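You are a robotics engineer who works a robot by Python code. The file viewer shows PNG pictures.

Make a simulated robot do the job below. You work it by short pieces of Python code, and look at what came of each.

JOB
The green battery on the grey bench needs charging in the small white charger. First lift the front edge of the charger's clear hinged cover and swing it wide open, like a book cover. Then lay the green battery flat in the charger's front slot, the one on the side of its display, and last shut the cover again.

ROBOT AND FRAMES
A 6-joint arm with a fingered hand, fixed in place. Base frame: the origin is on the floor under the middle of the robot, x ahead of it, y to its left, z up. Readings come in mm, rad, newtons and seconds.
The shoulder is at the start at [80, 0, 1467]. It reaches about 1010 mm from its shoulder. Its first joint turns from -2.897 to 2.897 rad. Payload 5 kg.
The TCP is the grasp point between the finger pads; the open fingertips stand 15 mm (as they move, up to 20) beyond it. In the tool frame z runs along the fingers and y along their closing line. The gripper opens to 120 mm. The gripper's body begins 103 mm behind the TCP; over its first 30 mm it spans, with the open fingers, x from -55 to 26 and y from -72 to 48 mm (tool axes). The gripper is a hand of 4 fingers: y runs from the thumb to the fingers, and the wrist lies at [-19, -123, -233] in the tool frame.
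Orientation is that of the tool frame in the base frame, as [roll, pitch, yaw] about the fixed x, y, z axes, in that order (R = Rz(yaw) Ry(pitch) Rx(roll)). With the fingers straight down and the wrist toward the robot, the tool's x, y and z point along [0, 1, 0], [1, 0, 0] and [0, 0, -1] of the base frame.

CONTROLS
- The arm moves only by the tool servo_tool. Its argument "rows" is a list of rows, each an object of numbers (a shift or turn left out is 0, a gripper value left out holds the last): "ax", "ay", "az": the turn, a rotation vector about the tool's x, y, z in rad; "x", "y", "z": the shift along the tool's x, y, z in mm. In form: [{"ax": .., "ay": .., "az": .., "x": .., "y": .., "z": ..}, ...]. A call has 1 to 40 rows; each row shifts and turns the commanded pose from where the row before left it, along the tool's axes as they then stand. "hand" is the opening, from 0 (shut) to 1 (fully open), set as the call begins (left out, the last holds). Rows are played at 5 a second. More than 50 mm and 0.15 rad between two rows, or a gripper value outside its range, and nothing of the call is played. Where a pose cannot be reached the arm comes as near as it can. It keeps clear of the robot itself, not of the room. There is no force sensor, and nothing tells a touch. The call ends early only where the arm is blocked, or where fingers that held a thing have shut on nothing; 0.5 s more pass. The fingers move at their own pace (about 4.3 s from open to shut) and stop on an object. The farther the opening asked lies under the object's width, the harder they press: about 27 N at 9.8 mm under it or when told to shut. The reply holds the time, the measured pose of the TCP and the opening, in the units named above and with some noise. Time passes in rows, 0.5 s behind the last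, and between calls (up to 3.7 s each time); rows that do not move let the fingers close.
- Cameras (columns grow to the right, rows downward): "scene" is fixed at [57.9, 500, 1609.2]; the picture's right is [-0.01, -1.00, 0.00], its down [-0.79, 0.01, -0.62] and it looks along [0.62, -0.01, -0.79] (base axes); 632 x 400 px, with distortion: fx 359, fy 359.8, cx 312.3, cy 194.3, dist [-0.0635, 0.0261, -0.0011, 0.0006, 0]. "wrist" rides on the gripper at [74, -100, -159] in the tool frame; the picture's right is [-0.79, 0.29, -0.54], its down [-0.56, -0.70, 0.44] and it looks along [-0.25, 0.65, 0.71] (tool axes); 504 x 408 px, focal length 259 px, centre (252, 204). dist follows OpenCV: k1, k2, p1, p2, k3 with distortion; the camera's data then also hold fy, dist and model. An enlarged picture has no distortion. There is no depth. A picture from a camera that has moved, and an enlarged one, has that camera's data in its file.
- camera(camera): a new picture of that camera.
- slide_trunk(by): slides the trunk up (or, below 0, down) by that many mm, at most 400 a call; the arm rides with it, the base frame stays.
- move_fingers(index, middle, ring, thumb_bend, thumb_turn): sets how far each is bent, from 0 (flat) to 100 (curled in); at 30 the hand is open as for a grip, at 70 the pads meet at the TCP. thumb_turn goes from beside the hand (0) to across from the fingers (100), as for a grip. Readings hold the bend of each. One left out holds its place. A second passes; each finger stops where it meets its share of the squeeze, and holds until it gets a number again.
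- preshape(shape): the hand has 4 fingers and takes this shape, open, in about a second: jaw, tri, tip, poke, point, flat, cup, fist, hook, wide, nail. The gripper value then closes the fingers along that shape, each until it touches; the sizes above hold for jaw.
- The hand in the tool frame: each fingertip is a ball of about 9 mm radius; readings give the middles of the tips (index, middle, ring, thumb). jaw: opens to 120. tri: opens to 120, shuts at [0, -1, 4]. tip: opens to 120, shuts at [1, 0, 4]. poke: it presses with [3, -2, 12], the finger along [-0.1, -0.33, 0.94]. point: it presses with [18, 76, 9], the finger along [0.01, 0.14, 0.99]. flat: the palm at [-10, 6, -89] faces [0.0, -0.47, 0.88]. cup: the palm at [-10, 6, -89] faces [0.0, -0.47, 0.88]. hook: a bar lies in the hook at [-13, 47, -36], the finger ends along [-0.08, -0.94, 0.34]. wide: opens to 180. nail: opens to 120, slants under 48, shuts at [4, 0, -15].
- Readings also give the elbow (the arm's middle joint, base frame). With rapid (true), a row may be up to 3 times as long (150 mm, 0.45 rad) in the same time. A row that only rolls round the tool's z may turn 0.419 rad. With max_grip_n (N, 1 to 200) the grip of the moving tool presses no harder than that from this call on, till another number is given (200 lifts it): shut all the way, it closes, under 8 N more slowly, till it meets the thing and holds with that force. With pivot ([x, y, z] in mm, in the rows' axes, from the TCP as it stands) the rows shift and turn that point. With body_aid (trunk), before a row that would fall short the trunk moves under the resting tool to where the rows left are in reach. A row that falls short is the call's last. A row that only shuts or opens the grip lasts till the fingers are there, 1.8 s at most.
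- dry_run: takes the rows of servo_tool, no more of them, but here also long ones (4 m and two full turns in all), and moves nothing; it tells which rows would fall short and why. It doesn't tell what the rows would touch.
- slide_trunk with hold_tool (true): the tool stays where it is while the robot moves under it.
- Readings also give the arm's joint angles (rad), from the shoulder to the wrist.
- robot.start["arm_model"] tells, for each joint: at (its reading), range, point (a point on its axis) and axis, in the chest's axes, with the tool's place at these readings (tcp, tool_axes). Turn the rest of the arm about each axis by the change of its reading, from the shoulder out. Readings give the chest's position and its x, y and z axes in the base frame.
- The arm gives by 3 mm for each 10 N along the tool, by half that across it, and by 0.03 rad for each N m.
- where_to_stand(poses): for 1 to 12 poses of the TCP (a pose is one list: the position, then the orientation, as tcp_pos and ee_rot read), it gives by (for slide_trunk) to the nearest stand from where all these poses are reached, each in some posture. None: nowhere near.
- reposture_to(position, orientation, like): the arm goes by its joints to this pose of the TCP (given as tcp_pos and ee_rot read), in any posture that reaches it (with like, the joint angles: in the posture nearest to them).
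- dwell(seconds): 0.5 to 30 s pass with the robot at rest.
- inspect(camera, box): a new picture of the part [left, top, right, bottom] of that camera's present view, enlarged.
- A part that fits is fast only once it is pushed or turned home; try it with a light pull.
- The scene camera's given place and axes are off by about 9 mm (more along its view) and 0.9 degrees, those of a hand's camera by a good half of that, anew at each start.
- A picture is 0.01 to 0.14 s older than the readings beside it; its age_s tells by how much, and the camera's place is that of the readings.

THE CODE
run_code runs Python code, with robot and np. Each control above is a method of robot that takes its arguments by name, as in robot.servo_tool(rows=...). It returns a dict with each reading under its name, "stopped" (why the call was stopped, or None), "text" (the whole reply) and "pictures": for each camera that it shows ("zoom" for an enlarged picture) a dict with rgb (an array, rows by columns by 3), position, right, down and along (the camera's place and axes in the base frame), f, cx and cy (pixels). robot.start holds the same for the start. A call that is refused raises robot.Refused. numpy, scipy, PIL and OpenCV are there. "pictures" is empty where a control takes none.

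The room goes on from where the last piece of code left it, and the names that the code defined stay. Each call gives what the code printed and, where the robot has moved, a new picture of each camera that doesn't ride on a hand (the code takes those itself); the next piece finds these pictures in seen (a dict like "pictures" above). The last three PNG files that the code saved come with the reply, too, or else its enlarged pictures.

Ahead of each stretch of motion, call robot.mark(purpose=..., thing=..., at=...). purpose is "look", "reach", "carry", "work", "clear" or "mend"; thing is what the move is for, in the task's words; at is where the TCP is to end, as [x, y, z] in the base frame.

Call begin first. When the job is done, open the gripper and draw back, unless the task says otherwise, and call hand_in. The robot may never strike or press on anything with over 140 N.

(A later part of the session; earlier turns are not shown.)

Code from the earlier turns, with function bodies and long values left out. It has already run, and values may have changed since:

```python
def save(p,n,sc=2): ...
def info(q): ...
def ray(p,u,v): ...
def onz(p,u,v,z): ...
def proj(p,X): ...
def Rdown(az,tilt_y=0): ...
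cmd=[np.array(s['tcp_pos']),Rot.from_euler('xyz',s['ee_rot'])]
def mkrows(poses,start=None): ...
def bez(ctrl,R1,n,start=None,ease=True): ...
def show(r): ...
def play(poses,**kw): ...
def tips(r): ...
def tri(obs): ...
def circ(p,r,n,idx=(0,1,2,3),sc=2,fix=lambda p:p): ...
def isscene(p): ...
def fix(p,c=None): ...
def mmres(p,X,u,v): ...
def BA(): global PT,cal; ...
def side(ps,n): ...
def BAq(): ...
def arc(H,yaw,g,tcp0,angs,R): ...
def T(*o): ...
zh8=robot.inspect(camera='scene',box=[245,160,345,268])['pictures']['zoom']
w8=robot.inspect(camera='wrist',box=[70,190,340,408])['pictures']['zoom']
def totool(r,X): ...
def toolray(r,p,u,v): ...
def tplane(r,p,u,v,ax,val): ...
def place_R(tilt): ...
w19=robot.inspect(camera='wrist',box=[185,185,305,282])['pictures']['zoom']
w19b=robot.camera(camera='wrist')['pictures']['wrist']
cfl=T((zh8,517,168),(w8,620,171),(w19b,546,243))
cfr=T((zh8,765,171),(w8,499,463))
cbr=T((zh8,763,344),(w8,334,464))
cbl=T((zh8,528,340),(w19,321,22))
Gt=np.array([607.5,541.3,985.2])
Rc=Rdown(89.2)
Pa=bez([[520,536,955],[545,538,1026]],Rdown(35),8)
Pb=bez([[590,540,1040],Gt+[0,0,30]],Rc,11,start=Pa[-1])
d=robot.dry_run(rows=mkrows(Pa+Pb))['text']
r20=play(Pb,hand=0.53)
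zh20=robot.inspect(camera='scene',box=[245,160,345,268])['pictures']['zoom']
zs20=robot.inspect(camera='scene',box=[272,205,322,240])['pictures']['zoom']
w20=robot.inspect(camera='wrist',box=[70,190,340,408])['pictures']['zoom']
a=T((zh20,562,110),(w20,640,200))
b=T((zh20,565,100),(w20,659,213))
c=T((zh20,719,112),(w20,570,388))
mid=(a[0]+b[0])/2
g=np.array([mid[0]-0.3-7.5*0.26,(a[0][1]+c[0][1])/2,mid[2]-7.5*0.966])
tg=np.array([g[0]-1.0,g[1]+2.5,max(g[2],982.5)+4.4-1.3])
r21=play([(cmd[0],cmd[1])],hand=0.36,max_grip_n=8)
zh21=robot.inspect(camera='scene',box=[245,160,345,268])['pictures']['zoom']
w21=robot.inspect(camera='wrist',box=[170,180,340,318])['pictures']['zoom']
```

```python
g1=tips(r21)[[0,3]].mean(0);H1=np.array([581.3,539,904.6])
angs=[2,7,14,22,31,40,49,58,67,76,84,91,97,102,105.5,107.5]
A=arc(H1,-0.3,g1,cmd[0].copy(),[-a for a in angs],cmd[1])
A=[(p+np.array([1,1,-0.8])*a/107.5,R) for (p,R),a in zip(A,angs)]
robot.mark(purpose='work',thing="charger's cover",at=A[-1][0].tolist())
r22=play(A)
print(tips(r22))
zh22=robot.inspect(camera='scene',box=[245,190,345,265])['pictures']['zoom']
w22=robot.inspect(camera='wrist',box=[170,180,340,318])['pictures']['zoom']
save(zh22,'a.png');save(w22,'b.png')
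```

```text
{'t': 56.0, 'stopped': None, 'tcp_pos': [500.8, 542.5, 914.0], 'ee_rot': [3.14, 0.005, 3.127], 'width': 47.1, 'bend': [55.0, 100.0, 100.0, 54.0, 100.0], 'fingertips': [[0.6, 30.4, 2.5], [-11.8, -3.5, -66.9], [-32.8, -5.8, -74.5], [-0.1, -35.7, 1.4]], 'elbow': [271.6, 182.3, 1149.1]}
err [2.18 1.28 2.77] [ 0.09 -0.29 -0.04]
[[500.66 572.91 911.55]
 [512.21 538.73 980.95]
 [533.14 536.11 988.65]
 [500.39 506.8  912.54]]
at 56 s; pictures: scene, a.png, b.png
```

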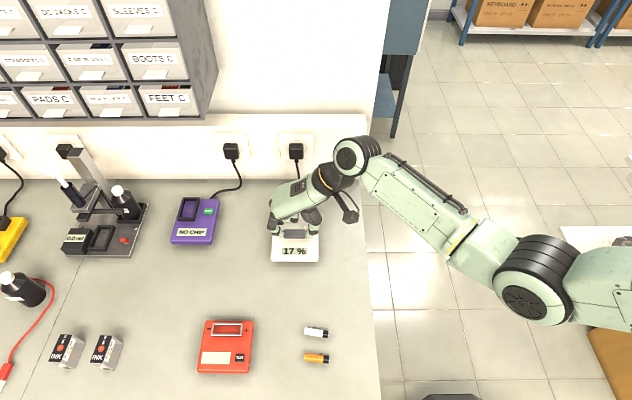

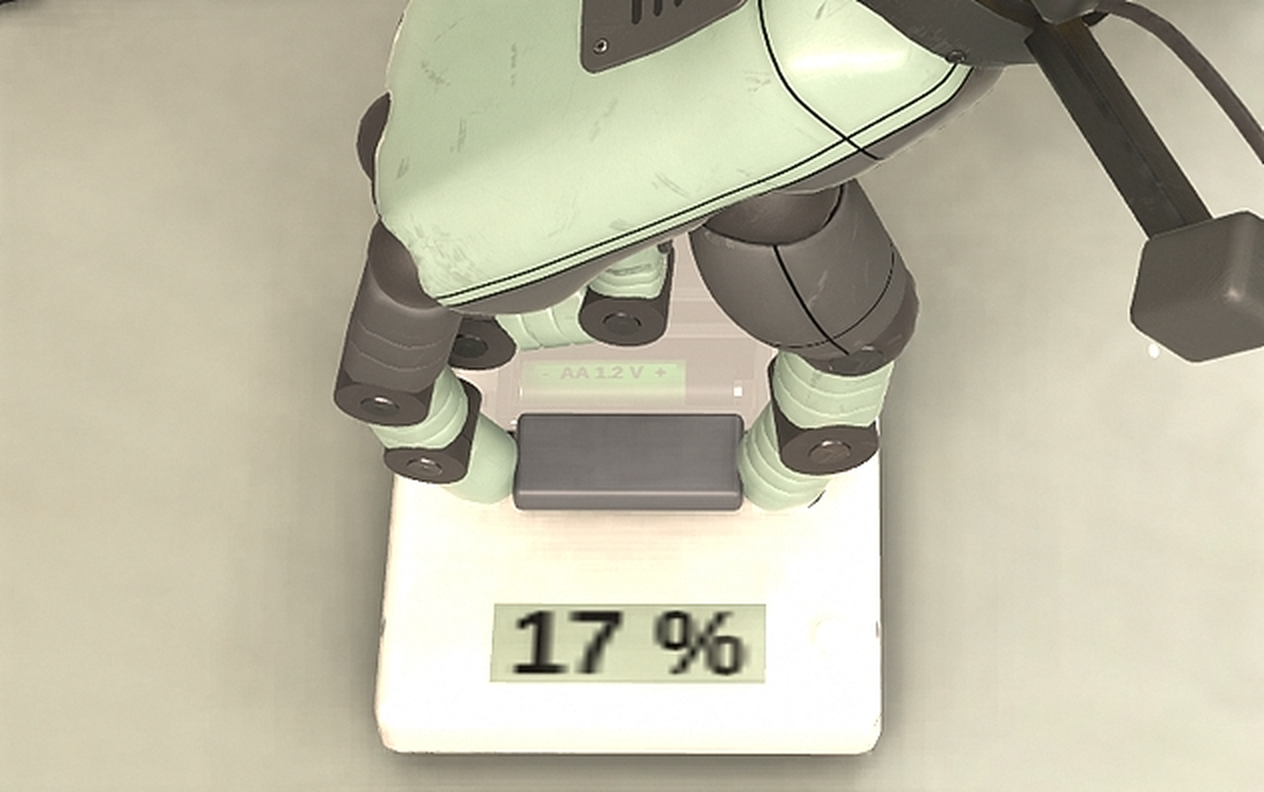

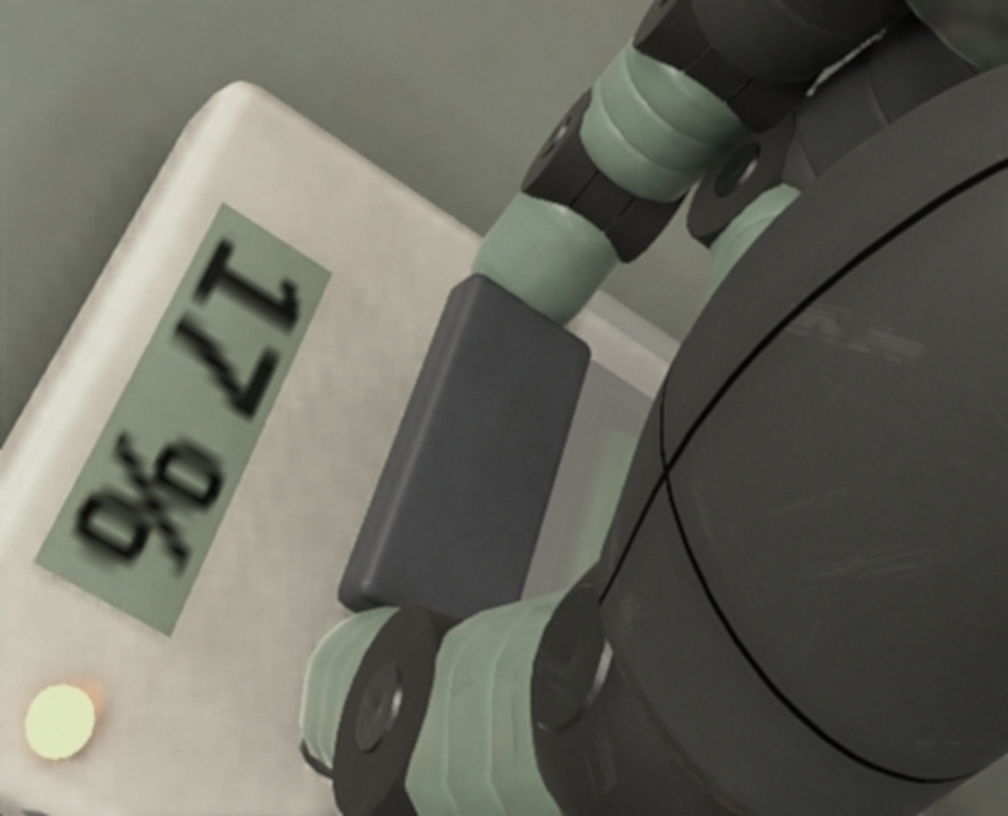

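```python
p=cmd[0].copy()
robot.mark(purpose='clear',thing="charger's cover",at=[480,470,1050])
pre=[(p+[0,0,dz],cmd[1]) for dz in (0.3,0.6,1.0,4)]
r23=play(pre+bez([p+[0,0,90],[480,470,1050]],Rdown(80),9,start=pre[-1]),hand=1.0)
ze=robot.inspect(camera='scene',box=[265,202,325,268])['pictures']['zoom']
ze2=robot.inspect(camera='scene',box=[275,320,355,400])['pictures']['zoom']
we=robot.camera(camera='wrist')['pictures']['wrist'];c=proj(we,[515,539,890])
wez=robot.inspect(camera='wrist',box=[c[0]-70,c[1]-57,c[0]+70,c[1]+57])['pictures']['zoom']
save(ze,'a.png');save(ze2,'b.png',1);save(wez,'c.png')
```

```text
{'t': 61.3, 'stopped': None, 'tcp_pos': [479.7, 469.2, 1049.2], 'ee_rot': [3.136, 0.008, 2.965], 'width': 111.1, 'bend': [31.0, 93.0, 95.0, 35.0, 97.0], 'fingertips': [[0.0, 66.3, 4.4], [-11.9, -4.5, -55.5], [-33.1, -8.2, -66.0], [0.0, -69.9, 2.1]], 'elbow': [247.7, 144.0, 1121.9]}
err [-0.3 -0.8 -0.8] [ 0.24 -0.51 -0.12]
at 62 s; pictures: scene, a.png, b.png, c.png
```

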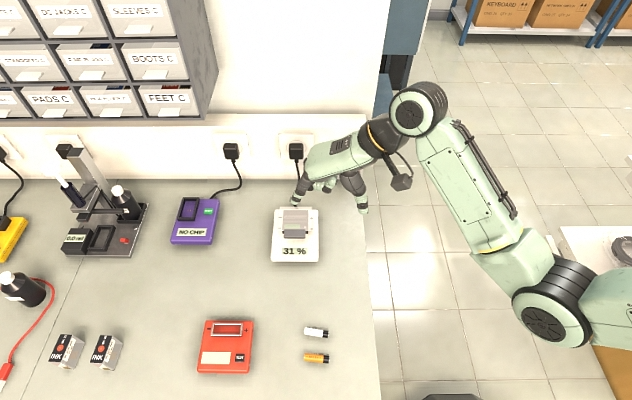

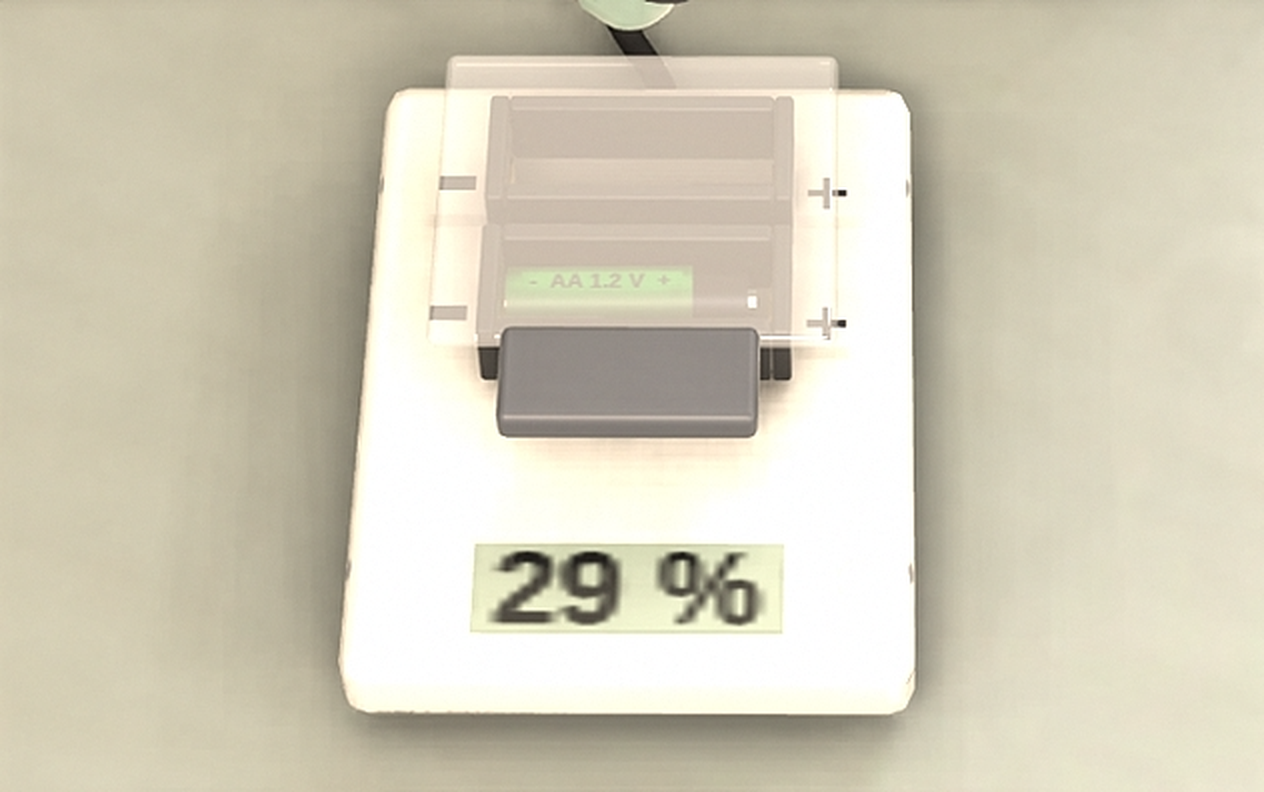

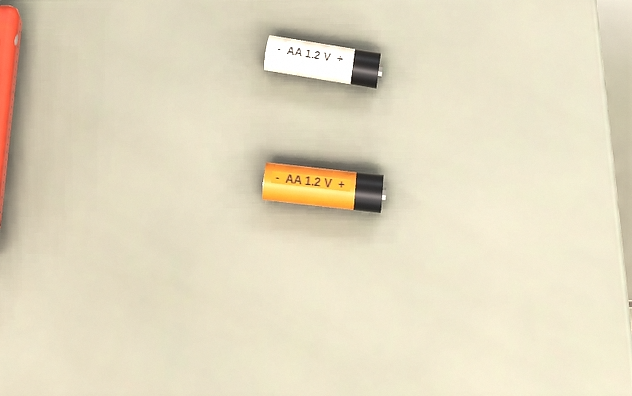

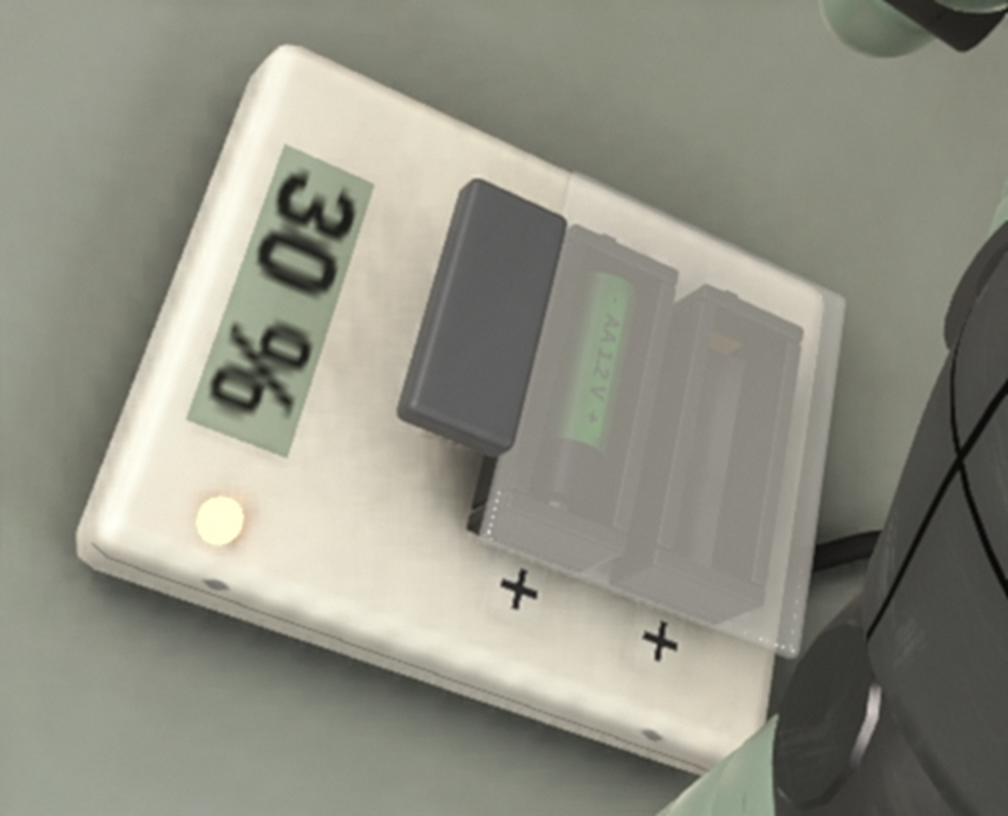

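Request:
hand_in()

```text
Handed in.
```

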